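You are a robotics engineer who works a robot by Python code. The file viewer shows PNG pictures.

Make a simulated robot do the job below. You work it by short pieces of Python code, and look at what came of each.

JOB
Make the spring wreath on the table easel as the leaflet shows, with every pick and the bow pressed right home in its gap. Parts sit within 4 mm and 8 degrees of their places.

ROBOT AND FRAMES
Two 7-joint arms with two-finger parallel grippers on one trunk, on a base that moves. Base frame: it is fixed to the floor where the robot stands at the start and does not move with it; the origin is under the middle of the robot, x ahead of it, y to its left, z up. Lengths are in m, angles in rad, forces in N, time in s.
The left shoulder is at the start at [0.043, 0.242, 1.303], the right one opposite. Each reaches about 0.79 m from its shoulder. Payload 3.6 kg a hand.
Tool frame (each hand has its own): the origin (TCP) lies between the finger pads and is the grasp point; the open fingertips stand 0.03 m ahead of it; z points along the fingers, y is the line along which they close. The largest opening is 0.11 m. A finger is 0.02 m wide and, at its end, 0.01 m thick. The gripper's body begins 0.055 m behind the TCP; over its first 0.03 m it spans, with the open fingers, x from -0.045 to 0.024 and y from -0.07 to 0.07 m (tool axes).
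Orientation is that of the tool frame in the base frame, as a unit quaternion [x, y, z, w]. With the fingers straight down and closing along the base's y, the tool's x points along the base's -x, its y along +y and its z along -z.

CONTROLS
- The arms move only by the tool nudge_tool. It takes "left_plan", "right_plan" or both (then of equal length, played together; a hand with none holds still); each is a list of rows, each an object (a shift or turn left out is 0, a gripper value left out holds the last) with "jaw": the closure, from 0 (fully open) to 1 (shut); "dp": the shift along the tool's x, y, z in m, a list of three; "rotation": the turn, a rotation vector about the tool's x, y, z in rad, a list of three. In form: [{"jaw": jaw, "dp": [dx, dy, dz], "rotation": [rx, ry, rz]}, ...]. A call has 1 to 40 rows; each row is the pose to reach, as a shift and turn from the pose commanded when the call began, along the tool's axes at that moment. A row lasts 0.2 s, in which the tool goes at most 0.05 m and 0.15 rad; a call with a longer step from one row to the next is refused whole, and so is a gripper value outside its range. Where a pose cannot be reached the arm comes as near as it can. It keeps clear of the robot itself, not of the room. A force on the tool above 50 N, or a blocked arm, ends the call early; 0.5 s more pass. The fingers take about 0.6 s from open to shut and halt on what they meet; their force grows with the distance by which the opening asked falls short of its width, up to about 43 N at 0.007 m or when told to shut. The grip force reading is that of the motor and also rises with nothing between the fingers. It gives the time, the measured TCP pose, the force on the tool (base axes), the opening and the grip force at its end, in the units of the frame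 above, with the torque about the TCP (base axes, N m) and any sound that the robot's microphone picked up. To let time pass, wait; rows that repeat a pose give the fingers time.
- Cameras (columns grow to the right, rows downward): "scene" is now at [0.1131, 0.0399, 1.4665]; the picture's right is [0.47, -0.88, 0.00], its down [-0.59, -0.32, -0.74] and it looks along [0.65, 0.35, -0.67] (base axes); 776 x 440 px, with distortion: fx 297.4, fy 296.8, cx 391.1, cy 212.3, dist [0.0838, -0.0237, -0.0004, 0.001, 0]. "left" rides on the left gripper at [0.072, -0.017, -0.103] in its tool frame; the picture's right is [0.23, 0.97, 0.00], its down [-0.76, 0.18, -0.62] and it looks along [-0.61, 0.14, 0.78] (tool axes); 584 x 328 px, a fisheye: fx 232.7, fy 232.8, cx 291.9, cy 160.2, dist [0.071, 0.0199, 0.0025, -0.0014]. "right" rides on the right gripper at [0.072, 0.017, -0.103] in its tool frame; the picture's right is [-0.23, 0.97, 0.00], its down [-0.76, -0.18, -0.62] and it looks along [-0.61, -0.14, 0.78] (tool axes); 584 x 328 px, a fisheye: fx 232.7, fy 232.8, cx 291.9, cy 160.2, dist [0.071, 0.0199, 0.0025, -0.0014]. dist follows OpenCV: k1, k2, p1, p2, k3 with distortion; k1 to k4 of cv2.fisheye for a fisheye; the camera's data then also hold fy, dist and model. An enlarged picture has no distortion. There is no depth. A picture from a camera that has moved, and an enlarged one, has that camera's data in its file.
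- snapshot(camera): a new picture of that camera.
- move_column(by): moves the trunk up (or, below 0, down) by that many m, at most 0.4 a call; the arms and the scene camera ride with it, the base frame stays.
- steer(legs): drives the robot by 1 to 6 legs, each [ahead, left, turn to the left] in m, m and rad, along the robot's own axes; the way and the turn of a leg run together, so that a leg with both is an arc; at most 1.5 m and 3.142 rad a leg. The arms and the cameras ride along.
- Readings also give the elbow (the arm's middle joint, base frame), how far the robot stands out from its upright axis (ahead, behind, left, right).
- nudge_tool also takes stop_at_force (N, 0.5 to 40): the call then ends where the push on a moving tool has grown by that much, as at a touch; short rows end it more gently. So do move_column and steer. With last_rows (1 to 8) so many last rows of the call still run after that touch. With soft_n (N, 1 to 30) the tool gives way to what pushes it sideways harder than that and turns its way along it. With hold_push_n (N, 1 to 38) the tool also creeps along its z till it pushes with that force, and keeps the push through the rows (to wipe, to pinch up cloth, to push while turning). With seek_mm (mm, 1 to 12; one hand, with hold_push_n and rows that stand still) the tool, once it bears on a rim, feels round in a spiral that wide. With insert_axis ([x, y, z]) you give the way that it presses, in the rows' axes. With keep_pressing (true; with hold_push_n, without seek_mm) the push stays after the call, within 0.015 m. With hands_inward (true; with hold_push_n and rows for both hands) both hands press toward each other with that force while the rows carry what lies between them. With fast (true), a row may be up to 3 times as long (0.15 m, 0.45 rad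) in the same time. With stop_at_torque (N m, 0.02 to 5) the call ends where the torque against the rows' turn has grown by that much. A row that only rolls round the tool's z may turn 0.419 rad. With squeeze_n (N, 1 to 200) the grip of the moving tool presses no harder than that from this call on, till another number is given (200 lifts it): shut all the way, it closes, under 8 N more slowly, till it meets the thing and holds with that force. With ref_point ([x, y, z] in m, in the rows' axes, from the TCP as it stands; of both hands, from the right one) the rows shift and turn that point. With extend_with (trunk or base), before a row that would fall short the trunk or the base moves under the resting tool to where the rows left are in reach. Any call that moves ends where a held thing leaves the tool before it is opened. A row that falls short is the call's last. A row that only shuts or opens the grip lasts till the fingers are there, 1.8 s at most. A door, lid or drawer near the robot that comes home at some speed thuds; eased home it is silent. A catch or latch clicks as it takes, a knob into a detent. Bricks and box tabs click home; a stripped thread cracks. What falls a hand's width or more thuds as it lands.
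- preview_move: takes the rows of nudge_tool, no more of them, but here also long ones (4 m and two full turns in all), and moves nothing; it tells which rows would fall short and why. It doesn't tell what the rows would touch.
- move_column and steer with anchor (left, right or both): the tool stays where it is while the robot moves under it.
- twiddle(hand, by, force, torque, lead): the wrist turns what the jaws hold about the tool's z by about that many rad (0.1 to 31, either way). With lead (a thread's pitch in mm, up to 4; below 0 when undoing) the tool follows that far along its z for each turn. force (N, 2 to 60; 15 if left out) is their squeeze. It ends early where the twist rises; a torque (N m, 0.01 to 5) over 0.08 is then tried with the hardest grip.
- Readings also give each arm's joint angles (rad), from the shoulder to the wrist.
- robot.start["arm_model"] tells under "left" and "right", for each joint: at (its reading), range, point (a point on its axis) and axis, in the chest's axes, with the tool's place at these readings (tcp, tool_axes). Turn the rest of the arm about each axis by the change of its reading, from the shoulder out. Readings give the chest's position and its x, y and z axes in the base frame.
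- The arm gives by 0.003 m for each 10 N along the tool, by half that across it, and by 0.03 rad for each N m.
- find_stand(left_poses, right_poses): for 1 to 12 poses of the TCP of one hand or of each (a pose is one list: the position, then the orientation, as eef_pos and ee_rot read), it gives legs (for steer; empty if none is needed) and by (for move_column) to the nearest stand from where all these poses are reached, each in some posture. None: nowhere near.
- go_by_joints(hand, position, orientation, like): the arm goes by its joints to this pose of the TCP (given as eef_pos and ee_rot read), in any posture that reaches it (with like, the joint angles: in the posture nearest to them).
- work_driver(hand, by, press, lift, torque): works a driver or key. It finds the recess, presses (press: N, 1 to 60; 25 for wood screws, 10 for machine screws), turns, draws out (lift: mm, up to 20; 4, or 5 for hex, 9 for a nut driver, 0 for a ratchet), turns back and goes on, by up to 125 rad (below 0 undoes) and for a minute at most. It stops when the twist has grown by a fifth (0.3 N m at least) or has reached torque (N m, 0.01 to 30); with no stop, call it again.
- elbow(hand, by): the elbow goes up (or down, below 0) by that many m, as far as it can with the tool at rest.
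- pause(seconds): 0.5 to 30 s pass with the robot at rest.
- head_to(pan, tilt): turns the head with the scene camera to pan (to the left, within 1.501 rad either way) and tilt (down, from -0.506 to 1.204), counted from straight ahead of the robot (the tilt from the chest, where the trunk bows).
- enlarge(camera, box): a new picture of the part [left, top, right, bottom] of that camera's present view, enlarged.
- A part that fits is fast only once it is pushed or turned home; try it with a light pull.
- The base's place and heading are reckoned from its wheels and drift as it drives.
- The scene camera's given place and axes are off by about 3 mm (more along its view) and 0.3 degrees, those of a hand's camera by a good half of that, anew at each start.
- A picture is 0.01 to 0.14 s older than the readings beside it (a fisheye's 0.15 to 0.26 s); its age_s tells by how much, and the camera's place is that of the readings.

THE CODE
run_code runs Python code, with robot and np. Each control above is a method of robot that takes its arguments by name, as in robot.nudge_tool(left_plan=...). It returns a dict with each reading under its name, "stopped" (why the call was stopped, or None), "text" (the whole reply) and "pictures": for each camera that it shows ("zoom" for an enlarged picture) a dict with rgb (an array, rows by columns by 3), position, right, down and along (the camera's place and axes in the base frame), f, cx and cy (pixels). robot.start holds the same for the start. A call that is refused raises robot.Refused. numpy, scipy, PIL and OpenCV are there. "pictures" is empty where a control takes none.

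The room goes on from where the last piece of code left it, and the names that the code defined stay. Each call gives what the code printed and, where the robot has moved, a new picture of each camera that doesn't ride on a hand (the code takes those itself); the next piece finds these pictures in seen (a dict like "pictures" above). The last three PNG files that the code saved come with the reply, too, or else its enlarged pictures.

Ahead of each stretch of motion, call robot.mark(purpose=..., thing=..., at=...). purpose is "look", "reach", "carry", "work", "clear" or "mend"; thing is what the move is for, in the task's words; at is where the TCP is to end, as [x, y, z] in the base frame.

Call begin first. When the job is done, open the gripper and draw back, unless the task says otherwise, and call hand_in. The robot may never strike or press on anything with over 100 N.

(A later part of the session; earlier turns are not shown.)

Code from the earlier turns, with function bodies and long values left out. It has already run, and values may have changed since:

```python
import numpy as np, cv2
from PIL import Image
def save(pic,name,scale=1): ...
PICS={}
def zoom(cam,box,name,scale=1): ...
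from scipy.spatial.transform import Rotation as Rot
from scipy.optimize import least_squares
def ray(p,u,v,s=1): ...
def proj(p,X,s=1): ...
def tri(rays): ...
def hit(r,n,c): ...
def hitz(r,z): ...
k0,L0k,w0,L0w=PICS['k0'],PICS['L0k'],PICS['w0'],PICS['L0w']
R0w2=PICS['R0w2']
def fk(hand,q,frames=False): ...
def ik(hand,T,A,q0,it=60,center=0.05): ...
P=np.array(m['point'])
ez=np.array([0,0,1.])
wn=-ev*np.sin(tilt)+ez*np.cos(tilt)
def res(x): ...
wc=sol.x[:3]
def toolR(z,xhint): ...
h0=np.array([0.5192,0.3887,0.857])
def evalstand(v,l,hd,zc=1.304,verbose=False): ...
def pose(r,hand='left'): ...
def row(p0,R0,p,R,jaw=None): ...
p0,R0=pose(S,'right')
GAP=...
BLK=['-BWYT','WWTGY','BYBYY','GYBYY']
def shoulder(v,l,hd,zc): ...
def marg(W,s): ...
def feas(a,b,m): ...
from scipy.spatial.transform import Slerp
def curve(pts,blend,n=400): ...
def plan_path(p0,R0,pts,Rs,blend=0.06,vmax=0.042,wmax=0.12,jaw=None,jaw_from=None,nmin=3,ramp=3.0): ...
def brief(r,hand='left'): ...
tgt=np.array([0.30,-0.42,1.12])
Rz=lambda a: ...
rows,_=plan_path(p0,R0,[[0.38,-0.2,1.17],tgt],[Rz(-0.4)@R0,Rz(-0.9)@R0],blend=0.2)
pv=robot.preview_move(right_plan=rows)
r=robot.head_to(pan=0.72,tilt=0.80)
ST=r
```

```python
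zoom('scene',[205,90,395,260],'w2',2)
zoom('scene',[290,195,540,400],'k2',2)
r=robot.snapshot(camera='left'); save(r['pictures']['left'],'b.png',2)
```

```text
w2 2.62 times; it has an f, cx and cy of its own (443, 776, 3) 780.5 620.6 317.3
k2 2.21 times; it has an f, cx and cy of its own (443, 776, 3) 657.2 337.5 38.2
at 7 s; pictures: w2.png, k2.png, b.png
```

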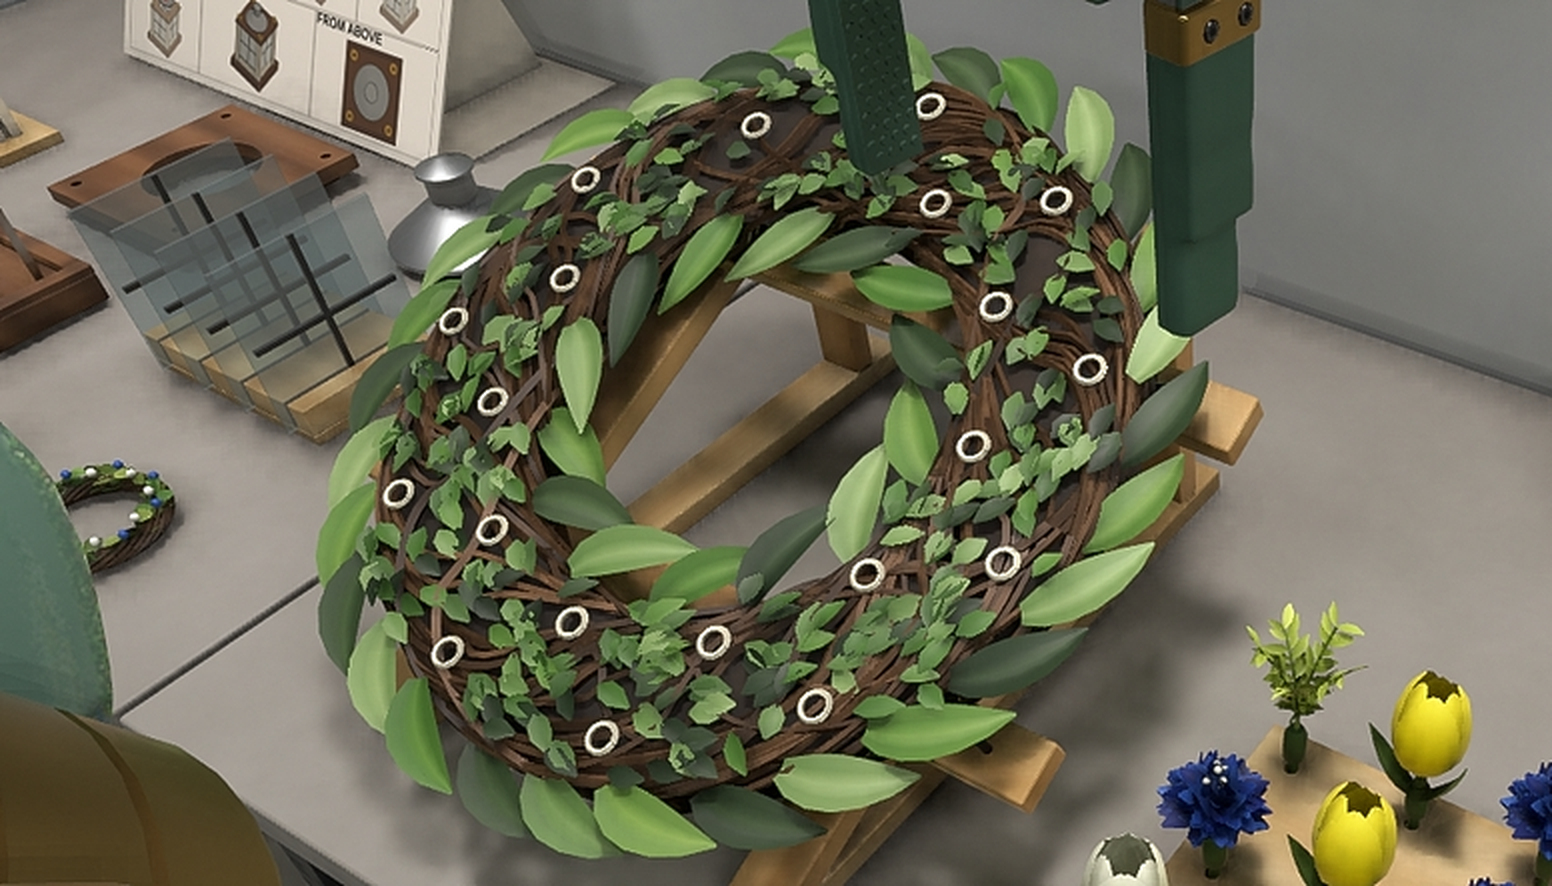

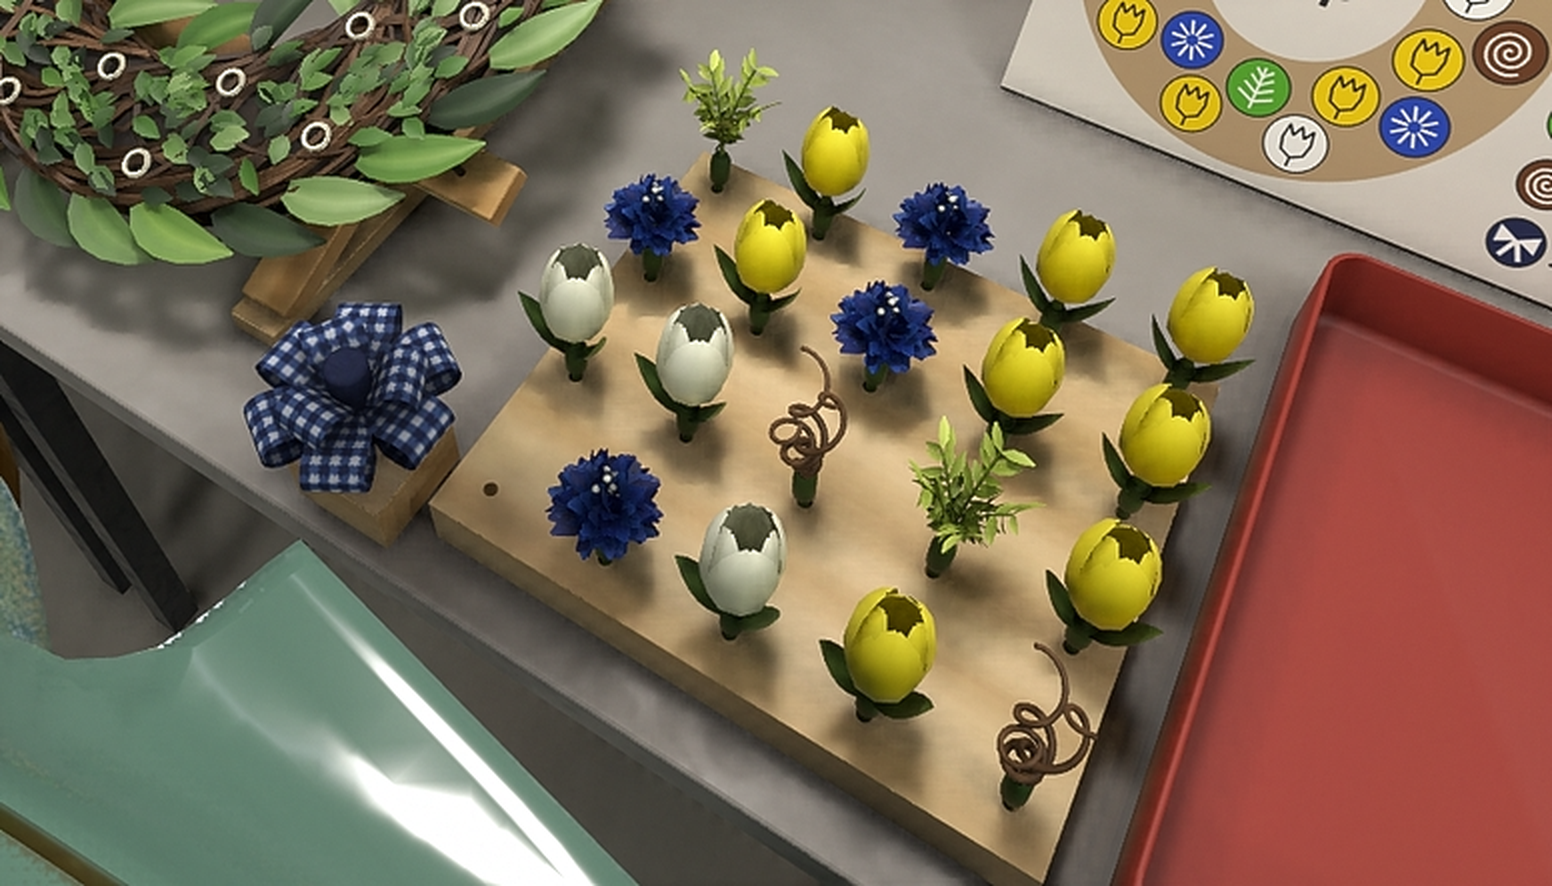

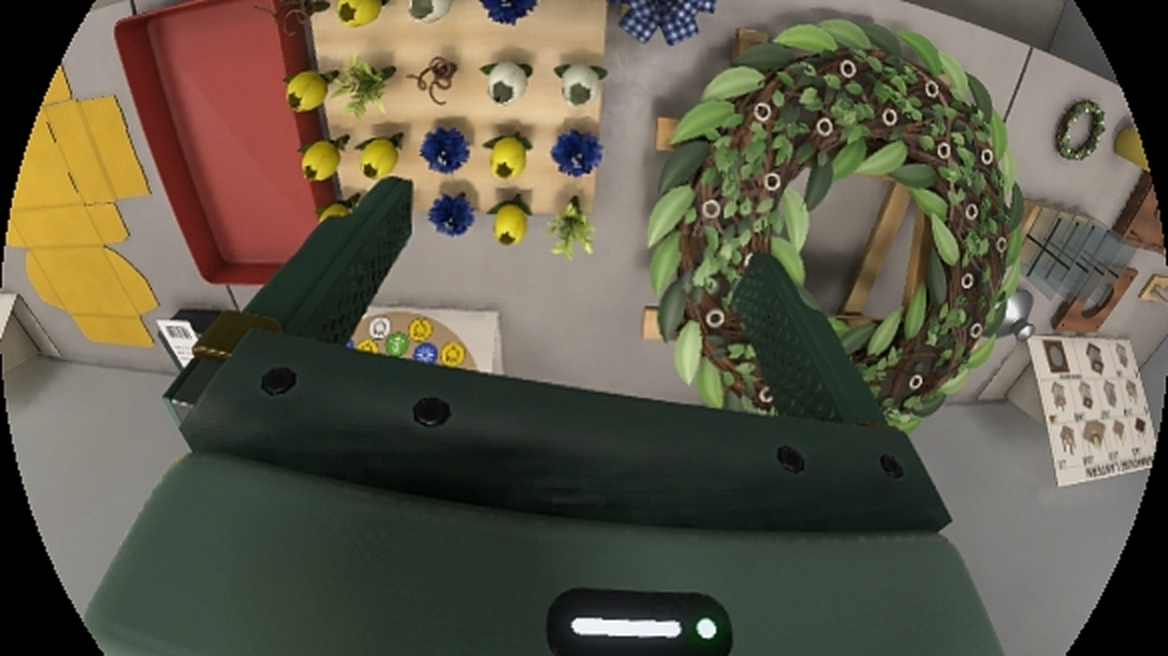

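```python
def rawproj(p,X):
    X=np.atleast_2d(X)-p['position'];c=np.stack([X@p['right'],X@p['down'],X@p['along']],1)
    K=np.array([[p['f'],0,p['cx']],[0,p['fy'],p['cy']],[0,0,1.]])
    if p['model']=='radial': return cv2.projectPoints(c,np.zeros(3),np.zeros(3),K,np.array(p['dist']))[0].reshape(-1,2)
    return cv2.fisheye.projectPoints(c.reshape(-1,1,3),np.zeros(3),np.zeros(3),K,np.array(p['dist']))[0].reshape(-1,2)
def snap(cam): return robot.snapshot(camera=cam)['pictures'][cam]
def zoomat(cam,raw,X,half=20):
    u,v=rawproj(raw,X)[0];H,W=raw['rgb'].shape[:2]
    if not(0<=u<W and 0<=v<H): return None
    box=[int(max(0,u-half)),int(max(0,v-half)),int(min(W,u+half)),int(min(H,v+half))]
    return robot.enlarge(camera=cam,box=box)['pictures']['zoom']
def find_ring(p,uv,dist,search=1.0,dbg=None):
    """centre of a cream eyelet near uv; dist: its distance along the view"""
    rp=p['f']*0.0085/dist;R=int(rp*(2.0+search))+3
    u0,v0=int(round(uv[0])),int(round(uv[1]));H,W=p['rgb'].shape[:2]
    if not(0<=u0<W and 0<=v0<H): return None
    x0,y0=max(0,u0-R),max(0,v0-R);im=p['rgb'][y0:v0+R,x0:u0+R].astype(np.float32)
    k=max(1,int(round(30/rp)));im=cv2.resize(im,None,fx=k,fy=k,interpolation=cv2.INTER_CUBIC)
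    g=np.minimum(im[...,2]*1.12,np.minimum(im[...,0],im[...,1]));g=cv2.GaussianBlur(g,(0,0),max(0.8,k*0.4))
    top=np.percentile(g,98);m=((g>0.66*top)&(np.abs(im[...,1]-im[...,0])<0.13*im[...,0]+4)).astype(np.uint8)
    m=cv2.morphologyEx(m,cv2.MORPH_CLOSE,np.ones((3,3),np.uint8));m=cv2.morphologyEx(m,cv2.MORPH_OPEN,np.ones((3,3),np.uint8))
    cs,hi=cv2.findContours(m,cv2.RETR_CCOMP,cv2.CHAIN_APPROX_NONE);best=None
    for i,c in enumerate(cs):
        if hi[0][i][3]!=-1 or len(c)<30 or hi[0][i][2]==-1: continue
        pts=c[:,0].astype(np.float32)
        for it in range(4):
            e=cv2.fitEllipse(pts);(cx,cy),(a,b),an=e;an=np.radians(an);d=c[:,0]-[cx,cy]
            rr=np.hypot((d@[np.cos(an),np.sin(an)])/(a/2),(d@[-np.sin(an),np.cos(an)])/(b/2))
            keep=np.abs(rr-1)<max(0.03,np.percentile(np.abs(rr-1),75));pts=c[keep,0].astype(np.float32)
        if not 0.55<np.sqrt(a*b)/2/k/rp<1.9: continue
        cc=np.array([(cx+0.5)/k-0.5+x0,(cy+0.5)/k-0.5+y0]);sc=np.linalg.norm(cc-uv)
        if best is None or sc<best[0]: best=(sc,cc,e,np.median(np.abs(rr-1)))
    if dbg is not None:
        o=np.ascontiguousarray(np.clip(im,0,255).astype(np.uint8))
        if best: cv2.ellipse(o,best[2],(255,0,0),1)
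        dbg.append(cv2.resize(o,(150,150),interpolation=cv2.INTER_AREA))
    if best is None or best[3]>0.04: return None
    return best[1],np.array(best[2][1])/k
def sheet(L,n=10,name='a.png'):
    L=list(L);L+=[np.zeros_like(L[0])]*(-len(L)%n)
    Image.fromarray(np.vstack([np.hstack(L[i:i+n]) for i in range(0,len(L),n)])).save(name)
w2=PICS['w2']
uv2=[(931,106),(935,203),(1056,200),(996,306),(1090,369),(973,445),(1002,563),(867,574),(814,706),(714,641),(601,737),(571,622),(447,651),(491,529),(398,493),(493,401),(453,320),(564,278),(585,180),(756,125)]
G0=np.array([hit(ray(w2,u,v,2),wn,wc) for u,v in uv2])
OBS=[] # (point key, camera, stand, camera data, uv)
def camd(p): return {k:np.array(p[k]) for k in('position','right','down','along','f','cx','cy')}
def see_rings(cam,stand,G,idx,search=1.0,dbg=None,raw=None):
    raw=raw or snap(cam);out={}
    for i in idx:
        z=zoomat(cam,raw,G[i],25)
        if z is None: continue
        d=(G[i]-z['position'])@z['along'];f=find_ring(z,proj(z,G[i]),d,search,dbg)
        if f is not None: out[i]=(('g',i),cam,stand,camd(z),f[0],f[1])
    return out
dbg=[]
o1=see_rings('scene',1,G0,range(20),0.5,dbg);o2=see_rings('left',1,G0,range(20),1.5,dbg);sheet(dbg)
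for i in range(20):
    if i in o1 and i in o2:
        X,e=tri([ray(o[3],*o[4]) for o in(o1[i],o2[i])]);print(i,X,e,o1[i][5]*((X-o1[i][3]['position'])@o1[i][3]['along'])/o1[i][3]['f'])
    else: print(i,i in o1,i in o2)
```

```text
0 True False
1 True False
2 True False
3 True False
4 [0.7653 0.5739 1.016 ] [0.0006 0.0006] [0.0136 0.0163]
5 True False
6 [0.6699 0.5403 0.9782] [0.0011 0.0011] [0.014  0.0164]
7 [0.6316 0.5925 0.9666] [0.0017 0.0017] [0.0135 0.0162]
8 [0.5751 0.5674 0.9425] [0.0018 0.0018] [0.0139 0.0166]
9 [0.5688 0.6324 0.9452] [0.0021 0.0021] [0.0135 0.0165]
10 [0.5091 0.6439 0.9225] [0.0022 0.0022] [0.0133 0.0169]
11 [0.5364 0.7018 0.9378] [0.0024 0.0024] [0.013  0.0167]
12 [0.4919 0.7457 0.9238] [0.0026 0.0026] [0.0129 0.0168]
13 [0.5438 0.7779 0.9478] [0.0027 0.0027] [0.0128 0.0167]
14 [0.5282 0.839  0.9477] [0.0028 0.0028] [0.0123 0.0167]
15 [0.5886 0.8369 0.9714] [0.0029 0.0029] [0.0122 0.0164]
16 [0.6064 0.8958 0.9856] [0.003 0.003] [0.0118 0.0166]
17 [0.657  0.8614 1.001 ] [0.0029 0.0029] [0.0122 0.0163]
18 [0.7045 0.9037 1.0226] [0.0031 0.0031] [0.012  0.0164]
19 [0.7878 0.8564 1.0362] [0.0025 0.0025] [0.0124 0.0167]
at 7 s; pictures: a.png
```

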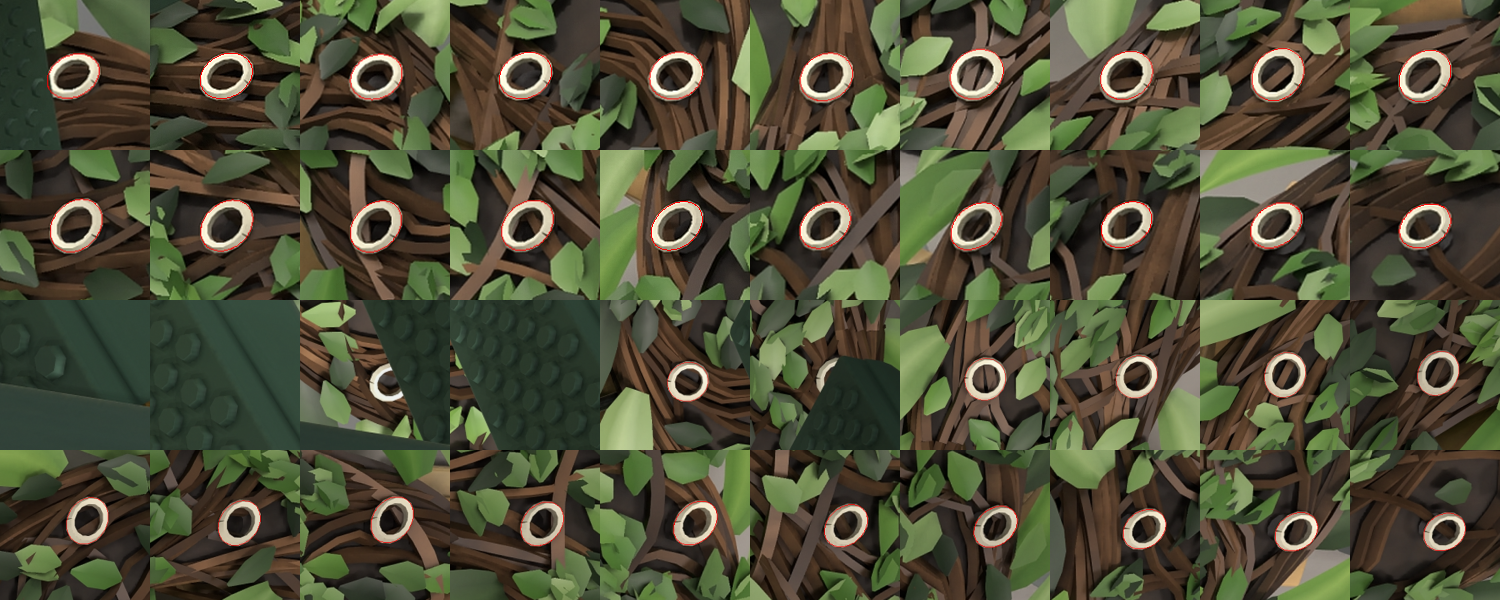

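```python
VIEW=0
def add(os):
    global VIEW
    VIEW+=1
    for o in os: OBS.append(dict(key=o[0],cam=o[1],stand=o[2],c=o[3],uv=np.array(o[4],float),view=VIEW,sig=o[6] if len(o)>6 else 0.0003))
OBS=[]
def hole_obs(p,uv,cam,stand,R=14):
    u0,v0=int(round(uv[0])),int(round(uv[1]));g=p['rgb'][v0-R:v0+R+1,u0-R:u0+R+1,0].astype(float)
    bg=np.median(g);w=np.clip((bg*0.85-g)/(bg*0.85-g.min()),0,0.7);yy,xx=np.mgrid[-R:R+1,-R:R+1]
    return (('hole',0),cam,stand,camd(p),np.array([u0+(w*xx).sum()/w.sum(),v0+(w*yy).sum()/w.sum()]))
un=lambda u,v:np.array([(u+0.5)/2-0.5,(v+0.5)/2-0.5])
def rings_in(p,cam,stand,d):
    out=[]
    for i,uv in d.items():
        f=find_ring(p,un(*uv),(G0[i]-p['position'])@p['along'],0.5)
        out.append((('g',i),cam,stand,camd(p),f[0] if f is not None else un(*uv),None,0.0004 if f is not None else 0.0008))
    return out
add(rings_in(w0,'scene',0,{2:(1018,152),3:(978,249),4:(1080,288),5:(982,369),6:(1030,463),8:(874,612),9:(759,575),10:(662,677),11:(608,582),12:(480,631),13:(503,516),14:(393,500),15:(476,402),16:(416,336)})+[hole_obs(k0,un(495,607),'scene',0,9)])
add(rings_in(L0w,'left',0,{6:(175,767),7:(310,709),8:(298,569),12:(759,464),13:(777,604),14:(923,600),15:(855,732),16:(959,800)})+[hole_obs(L0k,un(764,431),'left',0,9)])
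add(rings_in(R0w2,'right',0,{10:(1078,225),9:(996,409),8:(776,453),7:(830,592),6:(657,701),5:(805,769),4:(718,903),3:(910,896),2:(928,1022),1:(1117,946)}))
k2=PICS['k2']
rs=snap('scene');zh=zoomat('scene',rs,hitz(ray(k2,490,489,2),0.857))
add(list(o1.values())+[hole_obs(zh,proj(zh,hitz(ray(k2,490,489,2),0.857)),'scene',1,20)]);add(o2.values())
CAL={'scene':np.zeros(6),'left':np.zeros(6),'right':np.zeros(6)}
def fixcam(c,cam,d=None):
    d=CAL[cam] if d is None else d
    A=np.stack([c['right'],c['down'],c['along']],1);A=Rot.from_matrix(A).as_matrix();A2=A@Rot.from_rotvec(d[3:]).as_matrix()
    o=dict(c);o.update(position=np.array(c['position'])+A@d[:3],right=A2[:,0],down=A2[:,1],along=A2[:,2]);return o
PTS={('g',i):G0[i].copy() for i in range(20)};PTS[('hole',0)]=h0.copy()
def BA(ref=1,vs=(0.0004,0.0008),plane=0.0005,verbose=True,obs=None):
    global CAL,ODO,WN
    obs=obs or OBS
    keys=sorted({o['key'] for o in obs});ki={k:i for i,k in enumerate(keys)};cams=['scene','left','right']
    stands=sorted({o['stand'] for o in obs}-{ref});views=sorted({o['view'] for o in obs});vi={v:i for i,v in enumerate(views)}
    A=Rot.from_matrix(np.array([np.stack([o['c']['right'],o['c']['down'],o['c']['along']],1) for o in obs])).as_matrix()
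    Pc=np.array([o['c']['position'] for o in obs]);N=np.array([[(o['uv'][0]-o['c']['cx'])/o['c']['f'],(o['uv'][1]-o['c']['cy'])/o['c']['f'],1] for o in obs]);N/=np.linalg.norm(N,axis=1)[:,None]
    B1=np.cross(N,[0,1,0]);B1/=np.linalg.norm(B1,axis=1)[:,None];B2=np.cross(N,B1)
    ci=np.array([cams.index(o['cam']) for o in obs]);si=np.array([stands.index(o['stand']) if o['stand']!=ref else len(stands) for o in obs]);pi=np.array([ki[o['key']] for o in obs]);wi=np.array([vi[o['view']] for o in obs]);sg=np.array([o['sig'] for o in obs])
    gi=[ki[k] for k in keys if k[0]=='g'];nk,ns,nv=len(keys),len(stands),len(views)
    pri=np.array([[.003,.003,.005,.005,.005,.005],[.0018,.0018,.003,.003,.003,.003],[.0018,.0018,.003,.003,.003,.003]])
    def split(x):
        a=np.split(x,np.cumsum([3*nk,18,3*ns,6*nv]));return a[0].reshape(-1,3),a[1].reshape(3,6),a[2].reshape(-1,3),a[3].reshape(-1,6),a[4]
    def f(x):
        X,C,O,V,pl=split(x);O_=np.vstack([O,np.zeros(3)])[si];Y=X[pi]-[0.25,0.07,0]
        Y=Rot.from_rotvec(np.c_[0*O_[:,:2],O_[:,2]]).apply(Y)+[0.25,0.07,0]+np.c_[O_[:,:2],0*O_[:,2]]
        d=C[ci]+V[wi];Yc=np.einsum('nij,ni->nj',A,Y-Pc)-d[:,:3];Yc=Rot.from_rotvec(d[:,3:]).inv().apply(Yc)
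        n=np.array([pl[0],pl[1],1]);n/=np.linalg.norm(n)
        return np.r_[(Yc*B1).sum(1)/sg,(Yc*B2).sum(1)/sg,(C/pri).ravel(),(O/[.005,.005,.01]).ravel(),(V/np.repeat(vs,3)).ravel(),((X[gi]-wc)@n-pl[2])/plane]
    x0=np.r_[np.array([PTS[k] for k in keys]).ravel(),np.array([CAL[c] for c in cams]).ravel(),np.zeros(3*ns+6*nv),wn[0]/wn[2],wn[1]/wn[2],0]
    s=least_squares(f,x0,loss='soft_l1',f_scale=2.5,x_scale=0.001);X,C,O,V,pl=split(s.x)
    for k in keys: PTS[k]=X[ki[k]]
    CAL={c:C[i] for i,c in enumerate(cams)};ODO=dict(zip(stands,O));WN=np.array([pl[0],pl[1],1]);WN/=np.linalg.norm(WN)
    cov=np.linalg.inv(s.jac.T@s.jac);sd=split(np.sqrt(np.diag(cov)))
    if verbose:
        r_=s.fun[:2*len(obs)]*np.r_[sg,sg];print('rms mm',r_.std()*1e3,'max',np.abs(r_).max()*1e3)
        for i,c in enumerate(cams): print(c,(C[i]*1e3).round(1),(sd[1][i]*1e3).round(1))
        print('odo',O*1e3,'n',WN,'tilt',np.degrees(np.arccos(WN[2])),'az',np.arctan2(-WN[1],-WN[0]));print('view mm/mrad',(V*1e3).std(0).round(2));print('plane res',(s.fun[-len(gi):]*plane*1e3).round(1),'pt sd',(sd[0].mean(0)*1e3).round(1))
    return s
s=BA()
G=np.array([PTS[('g',i)] for i in range(20)]);print(G,PTS[('hole',0)])
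```

```text
rms mm 0.0733627368943103 max 0.3943386408818695
scene [ 0.2  1.2 -5.4  3.  -1.7 -0.7] [1.8 1.7 2.5 2.1 2.4 2.2]
left [-0.  -0.5  0.9 -1.3 -1.   1.4] [1.6 1.5 2.2 2.  2.3 2.1]
right [ 1.   0.5 -0.1 -0.2  0.4 -0.5] [1.6 1.5 2.2 2.3 2.4 2.1]
odo [[-0.7947 -0.3653  3.1304]] n [-0.4005 -0.0682  0.9138] tilt 23.969996619454623 az 0.1685539156046325
view mm/mrad [0.04 0.05 0.1  0.1  0.06 0.05]
plane res [ 0.   0.   0.1  0.  -0.1 -0.  -0.1 -0.  -0.1  0.1  0.   0.   0.  -0.   0.  -0.1 -0.   0.  -0.1 -0. ] pt sd [2.7 4.3 4. ]
[[0.8295 0.7523 1.0688]
 [0.7882 0.7059 1.0472]
 [0.8194 0.6484 1.0567]
 [0.761  0.6345 1.03  ]
 [0.7594 0.569  1.0243]
 [0.702  0.592  1.0009]
 [0.6681 0.5388 0.982 ]
 [0.6304 0.5916 0.9695]
 [0.5747 0.5678 0.9432]
 [0.5684 0.6333 0.9455]
 [0.5088 0.6466 0.9204]
 [0.5362 0.7043 0.9367]
 [0.4916 0.7504 0.9205]
 [0.5438 0.7819 0.9457]
 [0.5284 0.8458 0.9438]
 [0.5889 0.8413 0.9699]
 [0.6074 0.903  0.9827]
 [0.6569 0.8635 1.0014]
 [0.7036 0.9035 1.0248]
 [0.7753 0.8363 1.0512]] [0.5177 0.3868 0.8634]
at 7 s; pictures: 083_zoom.png
```

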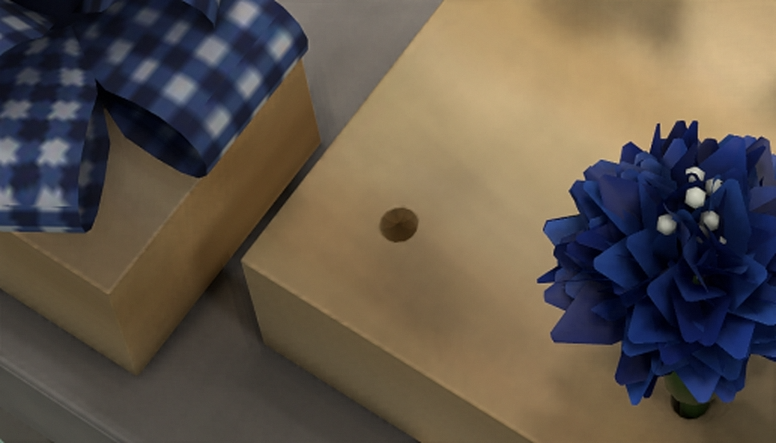

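```python
def fx(p,cam,stand=None):
    o=fixcam(p,cam)
    if stand is not None and stand in ODO:
        O=ODO[stand];Ri=Rz(-O[2]);c=np.array([0.25,0.07,0])
        o['position']=Ri@(o['position']-c-[O[0],O[1],0])+c
        for k in('right','down','along'): o[k]=Ri@o[k]
    return o
hb=PTS[('hole',0)];k2f=fx(k2,'scene');k1f=fx(PICS['k1'],'scene',0)
b2={(0,0):(490,489),(0,1):(603,559),(0,2):(729,634),(0,3):(865,715),(0,4):(1010,805),(1,0):(576,376),(1,1):(686,436),(1,2):(805,501),(1,3):(933,572),(1,4):(1072,648),(2,0):(651,277),(2,1):(757,330),(2,2):(870,386),(2,4):(1123,513),(3,0):(717,188),(3,1):(819,235),(3,2):(928,285)}
Pb=np.array([hitz(ray(k2f,*uv,2),hb[2]) for uv in b2.values()]);IJ=np.array(list(b2))
M=np.linalg.lstsq(np.c_[np.ones(len(IJ)),IJ],Pb,rcond=None)[0];print(M,np.linalg.norm(M[1:],axis=1),np.arctan2(M[1,1],M[1,0]),np.abs(np.c_[np.ones(len(IJ)),IJ]@M-Pb).max())
base=lambda i,j:M[0]+M[1]*i+M[2]*j
def ortho(p,b,up=ez,w=0.04,lo=-0.01,hi=0.11,res=0.00025,grid=True):
    """picture on the plane through the pick's axis that faces the camera"""
    d=b-p['position'];s_=np.cross(d,up);s_/=np.linalg.norm(s_)
    xs=np.arange(-w,w,res);zs=np.arange(hi,lo,-res);X=b+xs[None,:,None]*s_+zs[:,None,None]*up
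    uv=proj(p,X).astype(np.float32);o=cv2.remap(p['rgb'].astype(np.uint8),uv[...,0],uv[...,1],cv2.INTER_CUBIC)
    if grid:
        for z in np.arange(np.ceil(lo*100)/100,hi,0.01):
            y=int(round((hi-z)/res));cv2.line(o,(0,y),(12,y),(255,0,0),1);cv2.line(o,(len(xs)//2-3,y),(len(xs)//2+3,y),(255,0,0),1);cv2.putText(o,'%d'%round(z*1e3),(14,y+4),0,0.35,(255,0,0),1)
        for x in np.arange(-0.03,0.031,0.01): xx=int(round((x+w)/res));cv2.line(o,(xx,0),(xx,10),(255,0,0),1)
    return o
L=[]
for (i,j),k in [((0,3),1),((0,4),1),((1,3),1),((0,1),0),((3,0),2)]:
    L.append(ortho(fx(PICS['k1_%d'%k],'scene',0),base(i,j)))
for (i,j) in [(0,3),(0,4),(1,3),(0,1),(3,0)]:
    L.append(ortho(fx(zoomat('scene',rs,base(i,j)+ez*0.045,36),'scene'),base(i,j)))
sheet(L,5)
```

```text
[[ 0.5179  0.3879  0.8634]
 [ 0.0734  0.0121 -0.    ]
 [ 0.0109 -0.0664 -0.    ]] [0.0744 0.0673] 0.162853380010741 0.0006082063484925682
at 7 s; pictures: a.png
```

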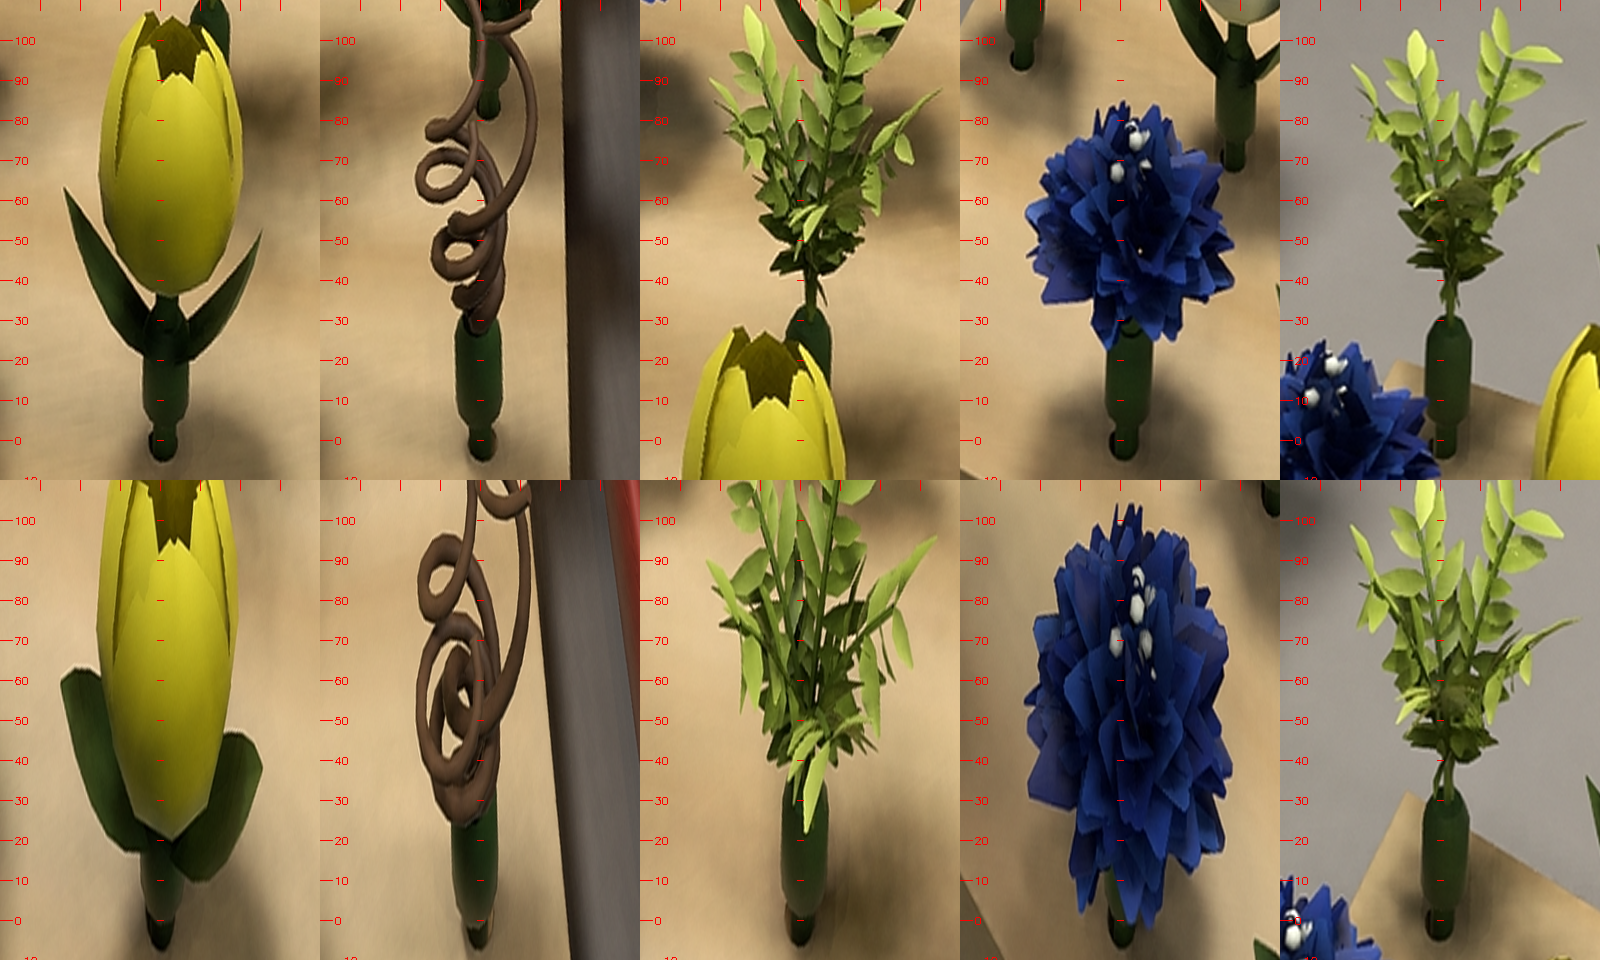

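```python
wn=WN.copy();wc=wc+wn*((G.mean(0)-wc)@wn)
def chest(r): return np.array(r['chest position']),Rot.from_matrix(np.array(r['chest axes']).T).as_matrix()
pch,Rch=chest(ST);sh=pch+Rch@P[1];print(sh)
shB=sh+np.array([-0.05,0.16,0])
for nm,s_ in (('A',sh),('B',shB)):
    print(nm)
    for i in range(4): print('  ',[(BLK[i][j],)+tuple(round(float(np.linalg.norm(base(i,j)+ez*(h+0.19)-s_)),3) for h in (0.08,0.2)) for j in range(5)])
    print('  ',[(i,GAP[i][0])+tuple(round(float(np.linalg.norm(G[i]+wn*(h+0.19)-s_)),3) for h in (0.07,0.16)) for i in range(20)])
zl=zoom('left',[140,0,310,130],'L1k',2)
```

```text
[0.2936 0.3112 1.3033]
A
   [('-', 0.292, 0.242), ('B', 0.29, 0.241), ('W', 0.304, 0.257), ('Y', 0.331, 0.289), ('T', 0.369, 0.331)]
   [('W', 0.354, 0.315), ('W', 0.353, 0.313), ('T', 0.364, 0.326), ('G', 0.387, 0.352), ('Y', 0.42, 0.387)]
   [('B', 0.42, 0.388), ('Y', 0.419, 0.387), ('B', 0.429, 0.397), ('Y', 0.449, 0.418), ('Y', 0.477, 0.449)]
   [('G', 0.489, 0.461), ('Y', 0.488, 0.46), ('B', 0.497, 0.469), ('Y', 0.514, 0.487), ('Y', 0.539, 0.514)]
   [(0, 'Y', 0.605, 0.581), (1, 'Y', 0.543, 0.517), (2, 'G', 0.529, 0.502), (3, 'B', 0.476, 0.446), (4, 'Y', 0.436, 0.403), (5, 'W', 0.407, 0.372), (6, 'T', 0.352, 0.311), (7, 'Y', 0.364, 0.324), (8, 'B', 0.322, 0.275), (9, 'Y', 0.369, 0.329), (10, 'W', 0.367, 0.327), (11, 'G', 0.42, 0.386), (12, 'Y', 0.455, 0.424), (13, 'B', 0.491, 0.462), (14, 'Y', 0.547, 0.521), (15, 'W', 0.555, 0.53), (16, 'T', 0.617, 0.594), (17, 'Y', 0.598, 0.574), (18, 'B', 0.652, 0.631), (19, 'X', 0.633, 0.61)]
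B
   [('-', 0.333, 0.291), ('B', 0.364, 0.326), ('W', 0.404, 0.37), ('Y', 0.45, 0.42), ('T', 0.502, 0.475)]
   [('W', 0.394, 0.358), ('W', 0.42, 0.387), ('T', 0.455, 0.425), ('G', 0.497, 0.469), ('Y', 0.543, 0.519)]
   [('B', 0.458, 0.428), ('Y', 0.481, 0.453), ('B', 0.512, 0.485), ('Y', 0.549, 0.524), ('Y', 0.592, 0.569)]
   [('G', 0.525, 0.499), ('Y', 0.545, 0.52), ('B', 0.572, 0.549), ('Y', 0.606, 0.584), ('Y', 0.645, 0.624)]
   [(0, 'Y', 0.549, 0.522), (1, 'Y', 0.491, 0.461), (2, 'G', 0.498, 0.468), (3, 'B', 0.44, 0.405), (4, 'Y', 0.421, 0.385), (5, 'W', 0.375, 0.333), (6, 'T', 0.335, 0.288), (7, 'Y', 0.316, 0.265), (8, 'B', 0.27, 0.208), (9, 'Y', 0.29, 0.234), (10, 'W', 0.268, 0.206), (11, 'G', 0.314, 0.263), (12, 'Y', 0.332, 0.284), (13, 'B', 0.372, 0.331), (14, 'Y', 0.418, 0.381), (15, 'W', 0.438, 0.403), (16, 'T', 0.496, 0.465), (17, 'Y', 0.49, 0.459), (18, 'B', 0.548, 0.52), (19, 'X', 0.551, 0.524)]
L1k 2.69 times; it has an f, cx and cy of its own (584, 584, 3) 625.4 528.3 611.1
at 7 s; pictures: L1k.png
```

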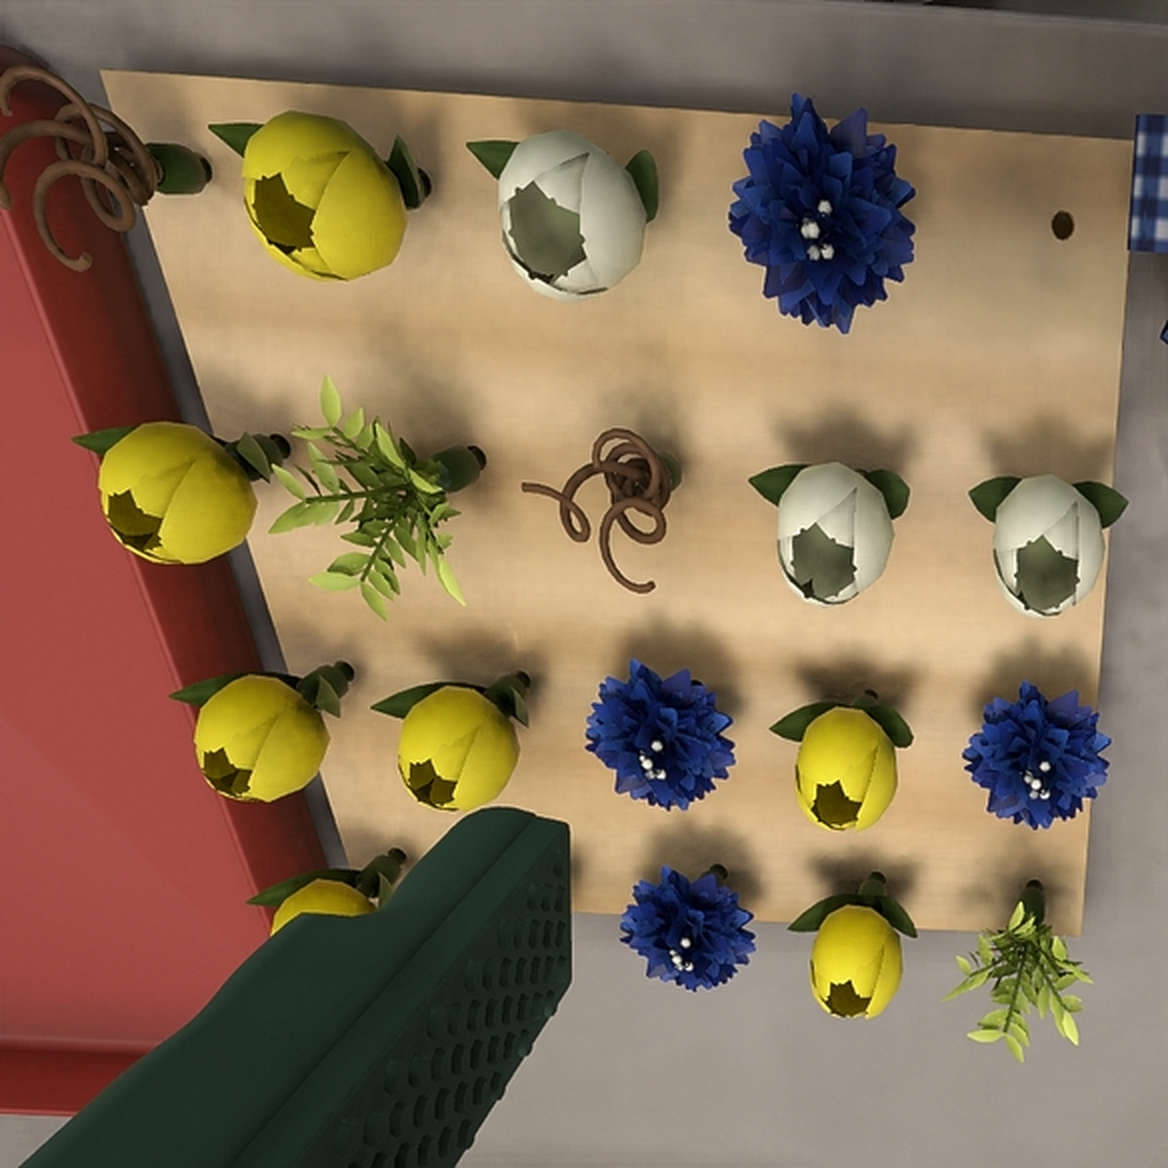

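```python
evb=M[1]/np.linalg.norm(M[1]);Rblk=toolR(-ez,-evb)
wu=ez-wn*wn[2];wu/=np.linalg.norm(wu);Rwr=toolR(-wn,-wu)
def now():
    r=robot.snapshot(camera='left');return r
print(now()['text'])
def jw(w): return float(np.clip(1-w/0.11,0,1))
def move(pts,Rs,purpose,thing,blend=0.06,jaw=None,jaw_from=None,vmax=0.042,wmax=0.12,nmin=3,ramp=3.0,dry=False,tail=0,**kw):
    global ST
    p0,R0=pose(ST)
    rows,ab=plan_path(p0,R0,pts,Rs,blend,vmax,wmax,jaw,jaw_from,nmin,ramp);rows+=[rows[-1]]*tail
    pv=robot.preview_move(left_plan=rows)['text']
    if dry or 'every row is in reach' not in pv: print(len(rows),'rows',pv);return None
    robot.mark(purpose=purpose,thing=thing,at=[float(x) for x in pts[-1]])
    ST=robot.nudge_tool(left_plan=rows,**kw);brief(ST)
    p,R=pose(ST);print('   off mm',((p-pts[-1])*1e3).round(1),'mrad',(Rot.from_matrix(R@Rs[-1].T).as_rotvec()*1e3).round(1),len(rows),'rows')
    return ST
hov=base(0,3)+ez*0.16
r=move([hov+ez*0.1+evb*0.02,hov],[Rblk,Rblk],'reach','yellow tulip',blend=0.1,jaw=jw(0.058))
if r:
    print(r['text']);r=robot.snapshot(camera='left');rl=r['pictures']['left'];save(rl,'b.png',2)
```

```text
taken
t 10.2 stop None pos [0.5492, 0.1904, 1.0217] F [-0.4, 0.0, -0.9] T [0.01, -0.01, -0.02] w 0.058 g 0.0 q [1.491, 0.651, -1.78, 2.304, 1.812, -1.721, 2.389]
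   off mm [-1.3  1.7 -1.7] mrad [ 2.2 -1.8  1.3] 11 rows
t: 10.2
left_eef_pos: [0.5492, 0.1904, 1.0217]
left_ee_rot: [-0.082, 0.997, 0.001, 0.001]
left_ft_force: [-0.4, 0.0, -0.9]
left_torque: [0.01, -0.01, -0.02]
left_gripper_width: 0.058
left_grip_force: 0.0
left_joint angles: [1.491, 0.651, -1.78, 2.304, 1.812, -1.721, 2.389]
left_elbow: [0.5559, 0.4734, 1.2619]
right_eef_pos: [0.5409, -0.3503, 1.1225]
right_ee_rot: [0.441, 0.897, 0.001, -0.001]
right_ft_force: [-0.9, 0.2, -1.1]
right_torque: [-0.01, 0.0, 0.01]
right_gripper_width: 0.1099
right_grip_force: 0.0
right_joint angles: [1.939, 1.663, -1.829, 2.257, -2.215, 1.986, -2.299]
right_elbow: [0.2861, -0.4819, 1.2979]
left joints allow a turn about the tool's z of: [5.585, -0.698]
trunk travel left (down, up): [-0.418, 0.345]
robot x, y, heading: [0.25, 0.0737, -0.016]
stands out: [0.376, 0.308, 0.474, 0.621]
chest position: [0.2709, 0.0709, 1.3053]
chest axes: [[0.998, -0.0128, -0.0623], [0.0128, 0.9999, 0.0001], [0.0623, -0.0009, 0.9981]]
head pan, tilt: [0.719, 0.799]
at 10 s; pictures: scene, b.png
```

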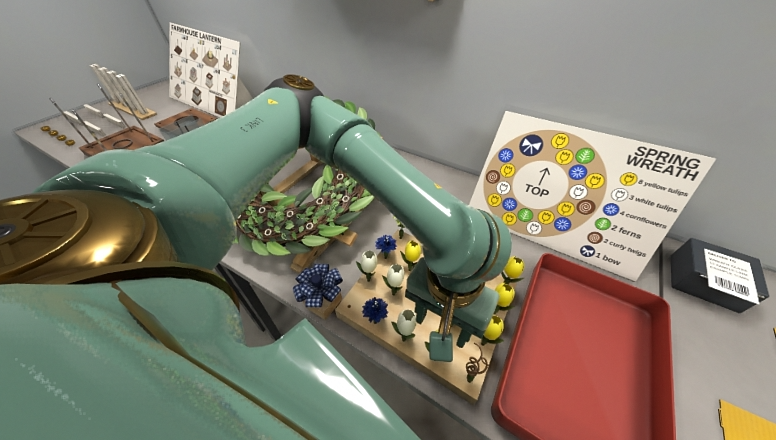

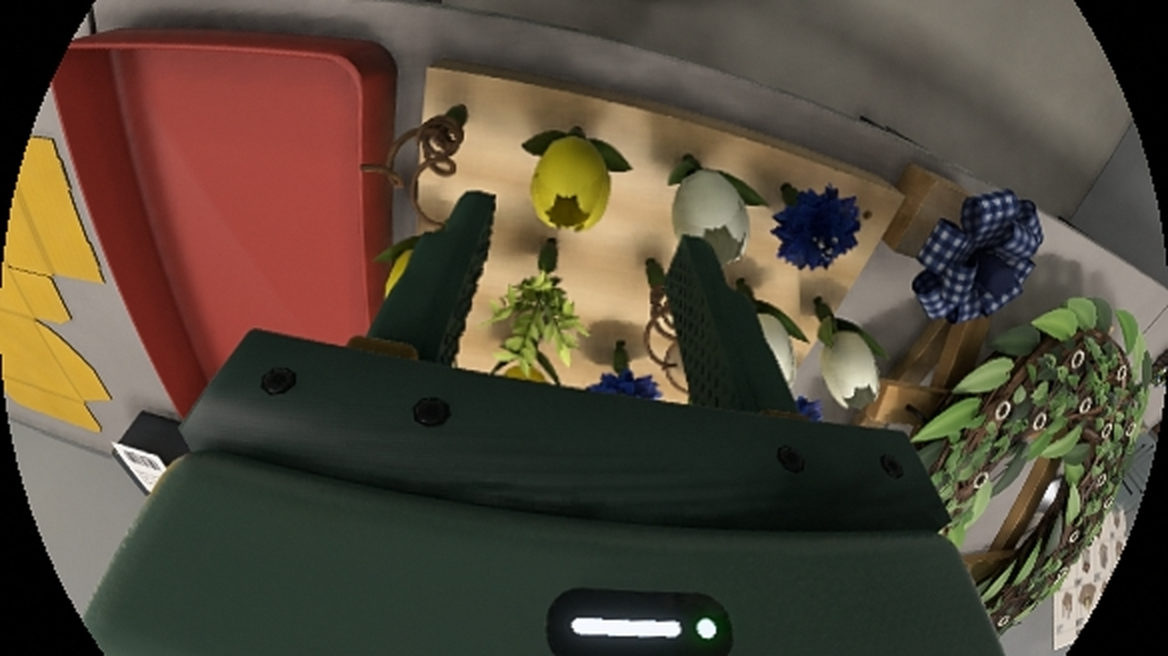

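```python
def fxl(p): return fixcam(p,'left')
dbg=[];o=see_rings('left',1,G,[6,7,8,9,10,11,12,13],1.0,dbg,rl);print(list(o))
def see_hole(cam,raw,stand):
    X=PTS[('hole',0)];z=zoomat(cam,raw,X,25)
    if z is None: return []
    uv=proj(fixcam(z,cam),X);R=int(z['f']*0.007/((X-z['position'])@z['along']))
    if min(uv[0],uv[1],z['rgb'].shape[1]-uv[0],z['rgb'].shape[0]-uv[1])<R+2: return []
    ob=hole_obs(z,uv,cam,stand,R);im=np.ascontiguousarray(z['rgb'].astype(np.uint8));cv2.circle(im,tuple(int(round(a)) for a in ob[4]),2,(255,0,0),-1)
    u,v=[int(a) for a in uv];dbg.append(cv2.resize(im[max(0,v-2*R):v+2*R,max(0,u-2*R):u+2*R],(150,150)));return [ob]
oh=see_hole('left',rl,1);sheet(dbg,9)
zt=zoom('left',[225,40,375,150],'hov1',2)
```

```text
[7, 8, 9, 10, 11, 12, 13]
hov1 3.52 times; it has an f, cx and cy of its own (584, 584, 3) 818.7 258.3 545.0
at 10 s; pictures: a.png, hov1.png
```

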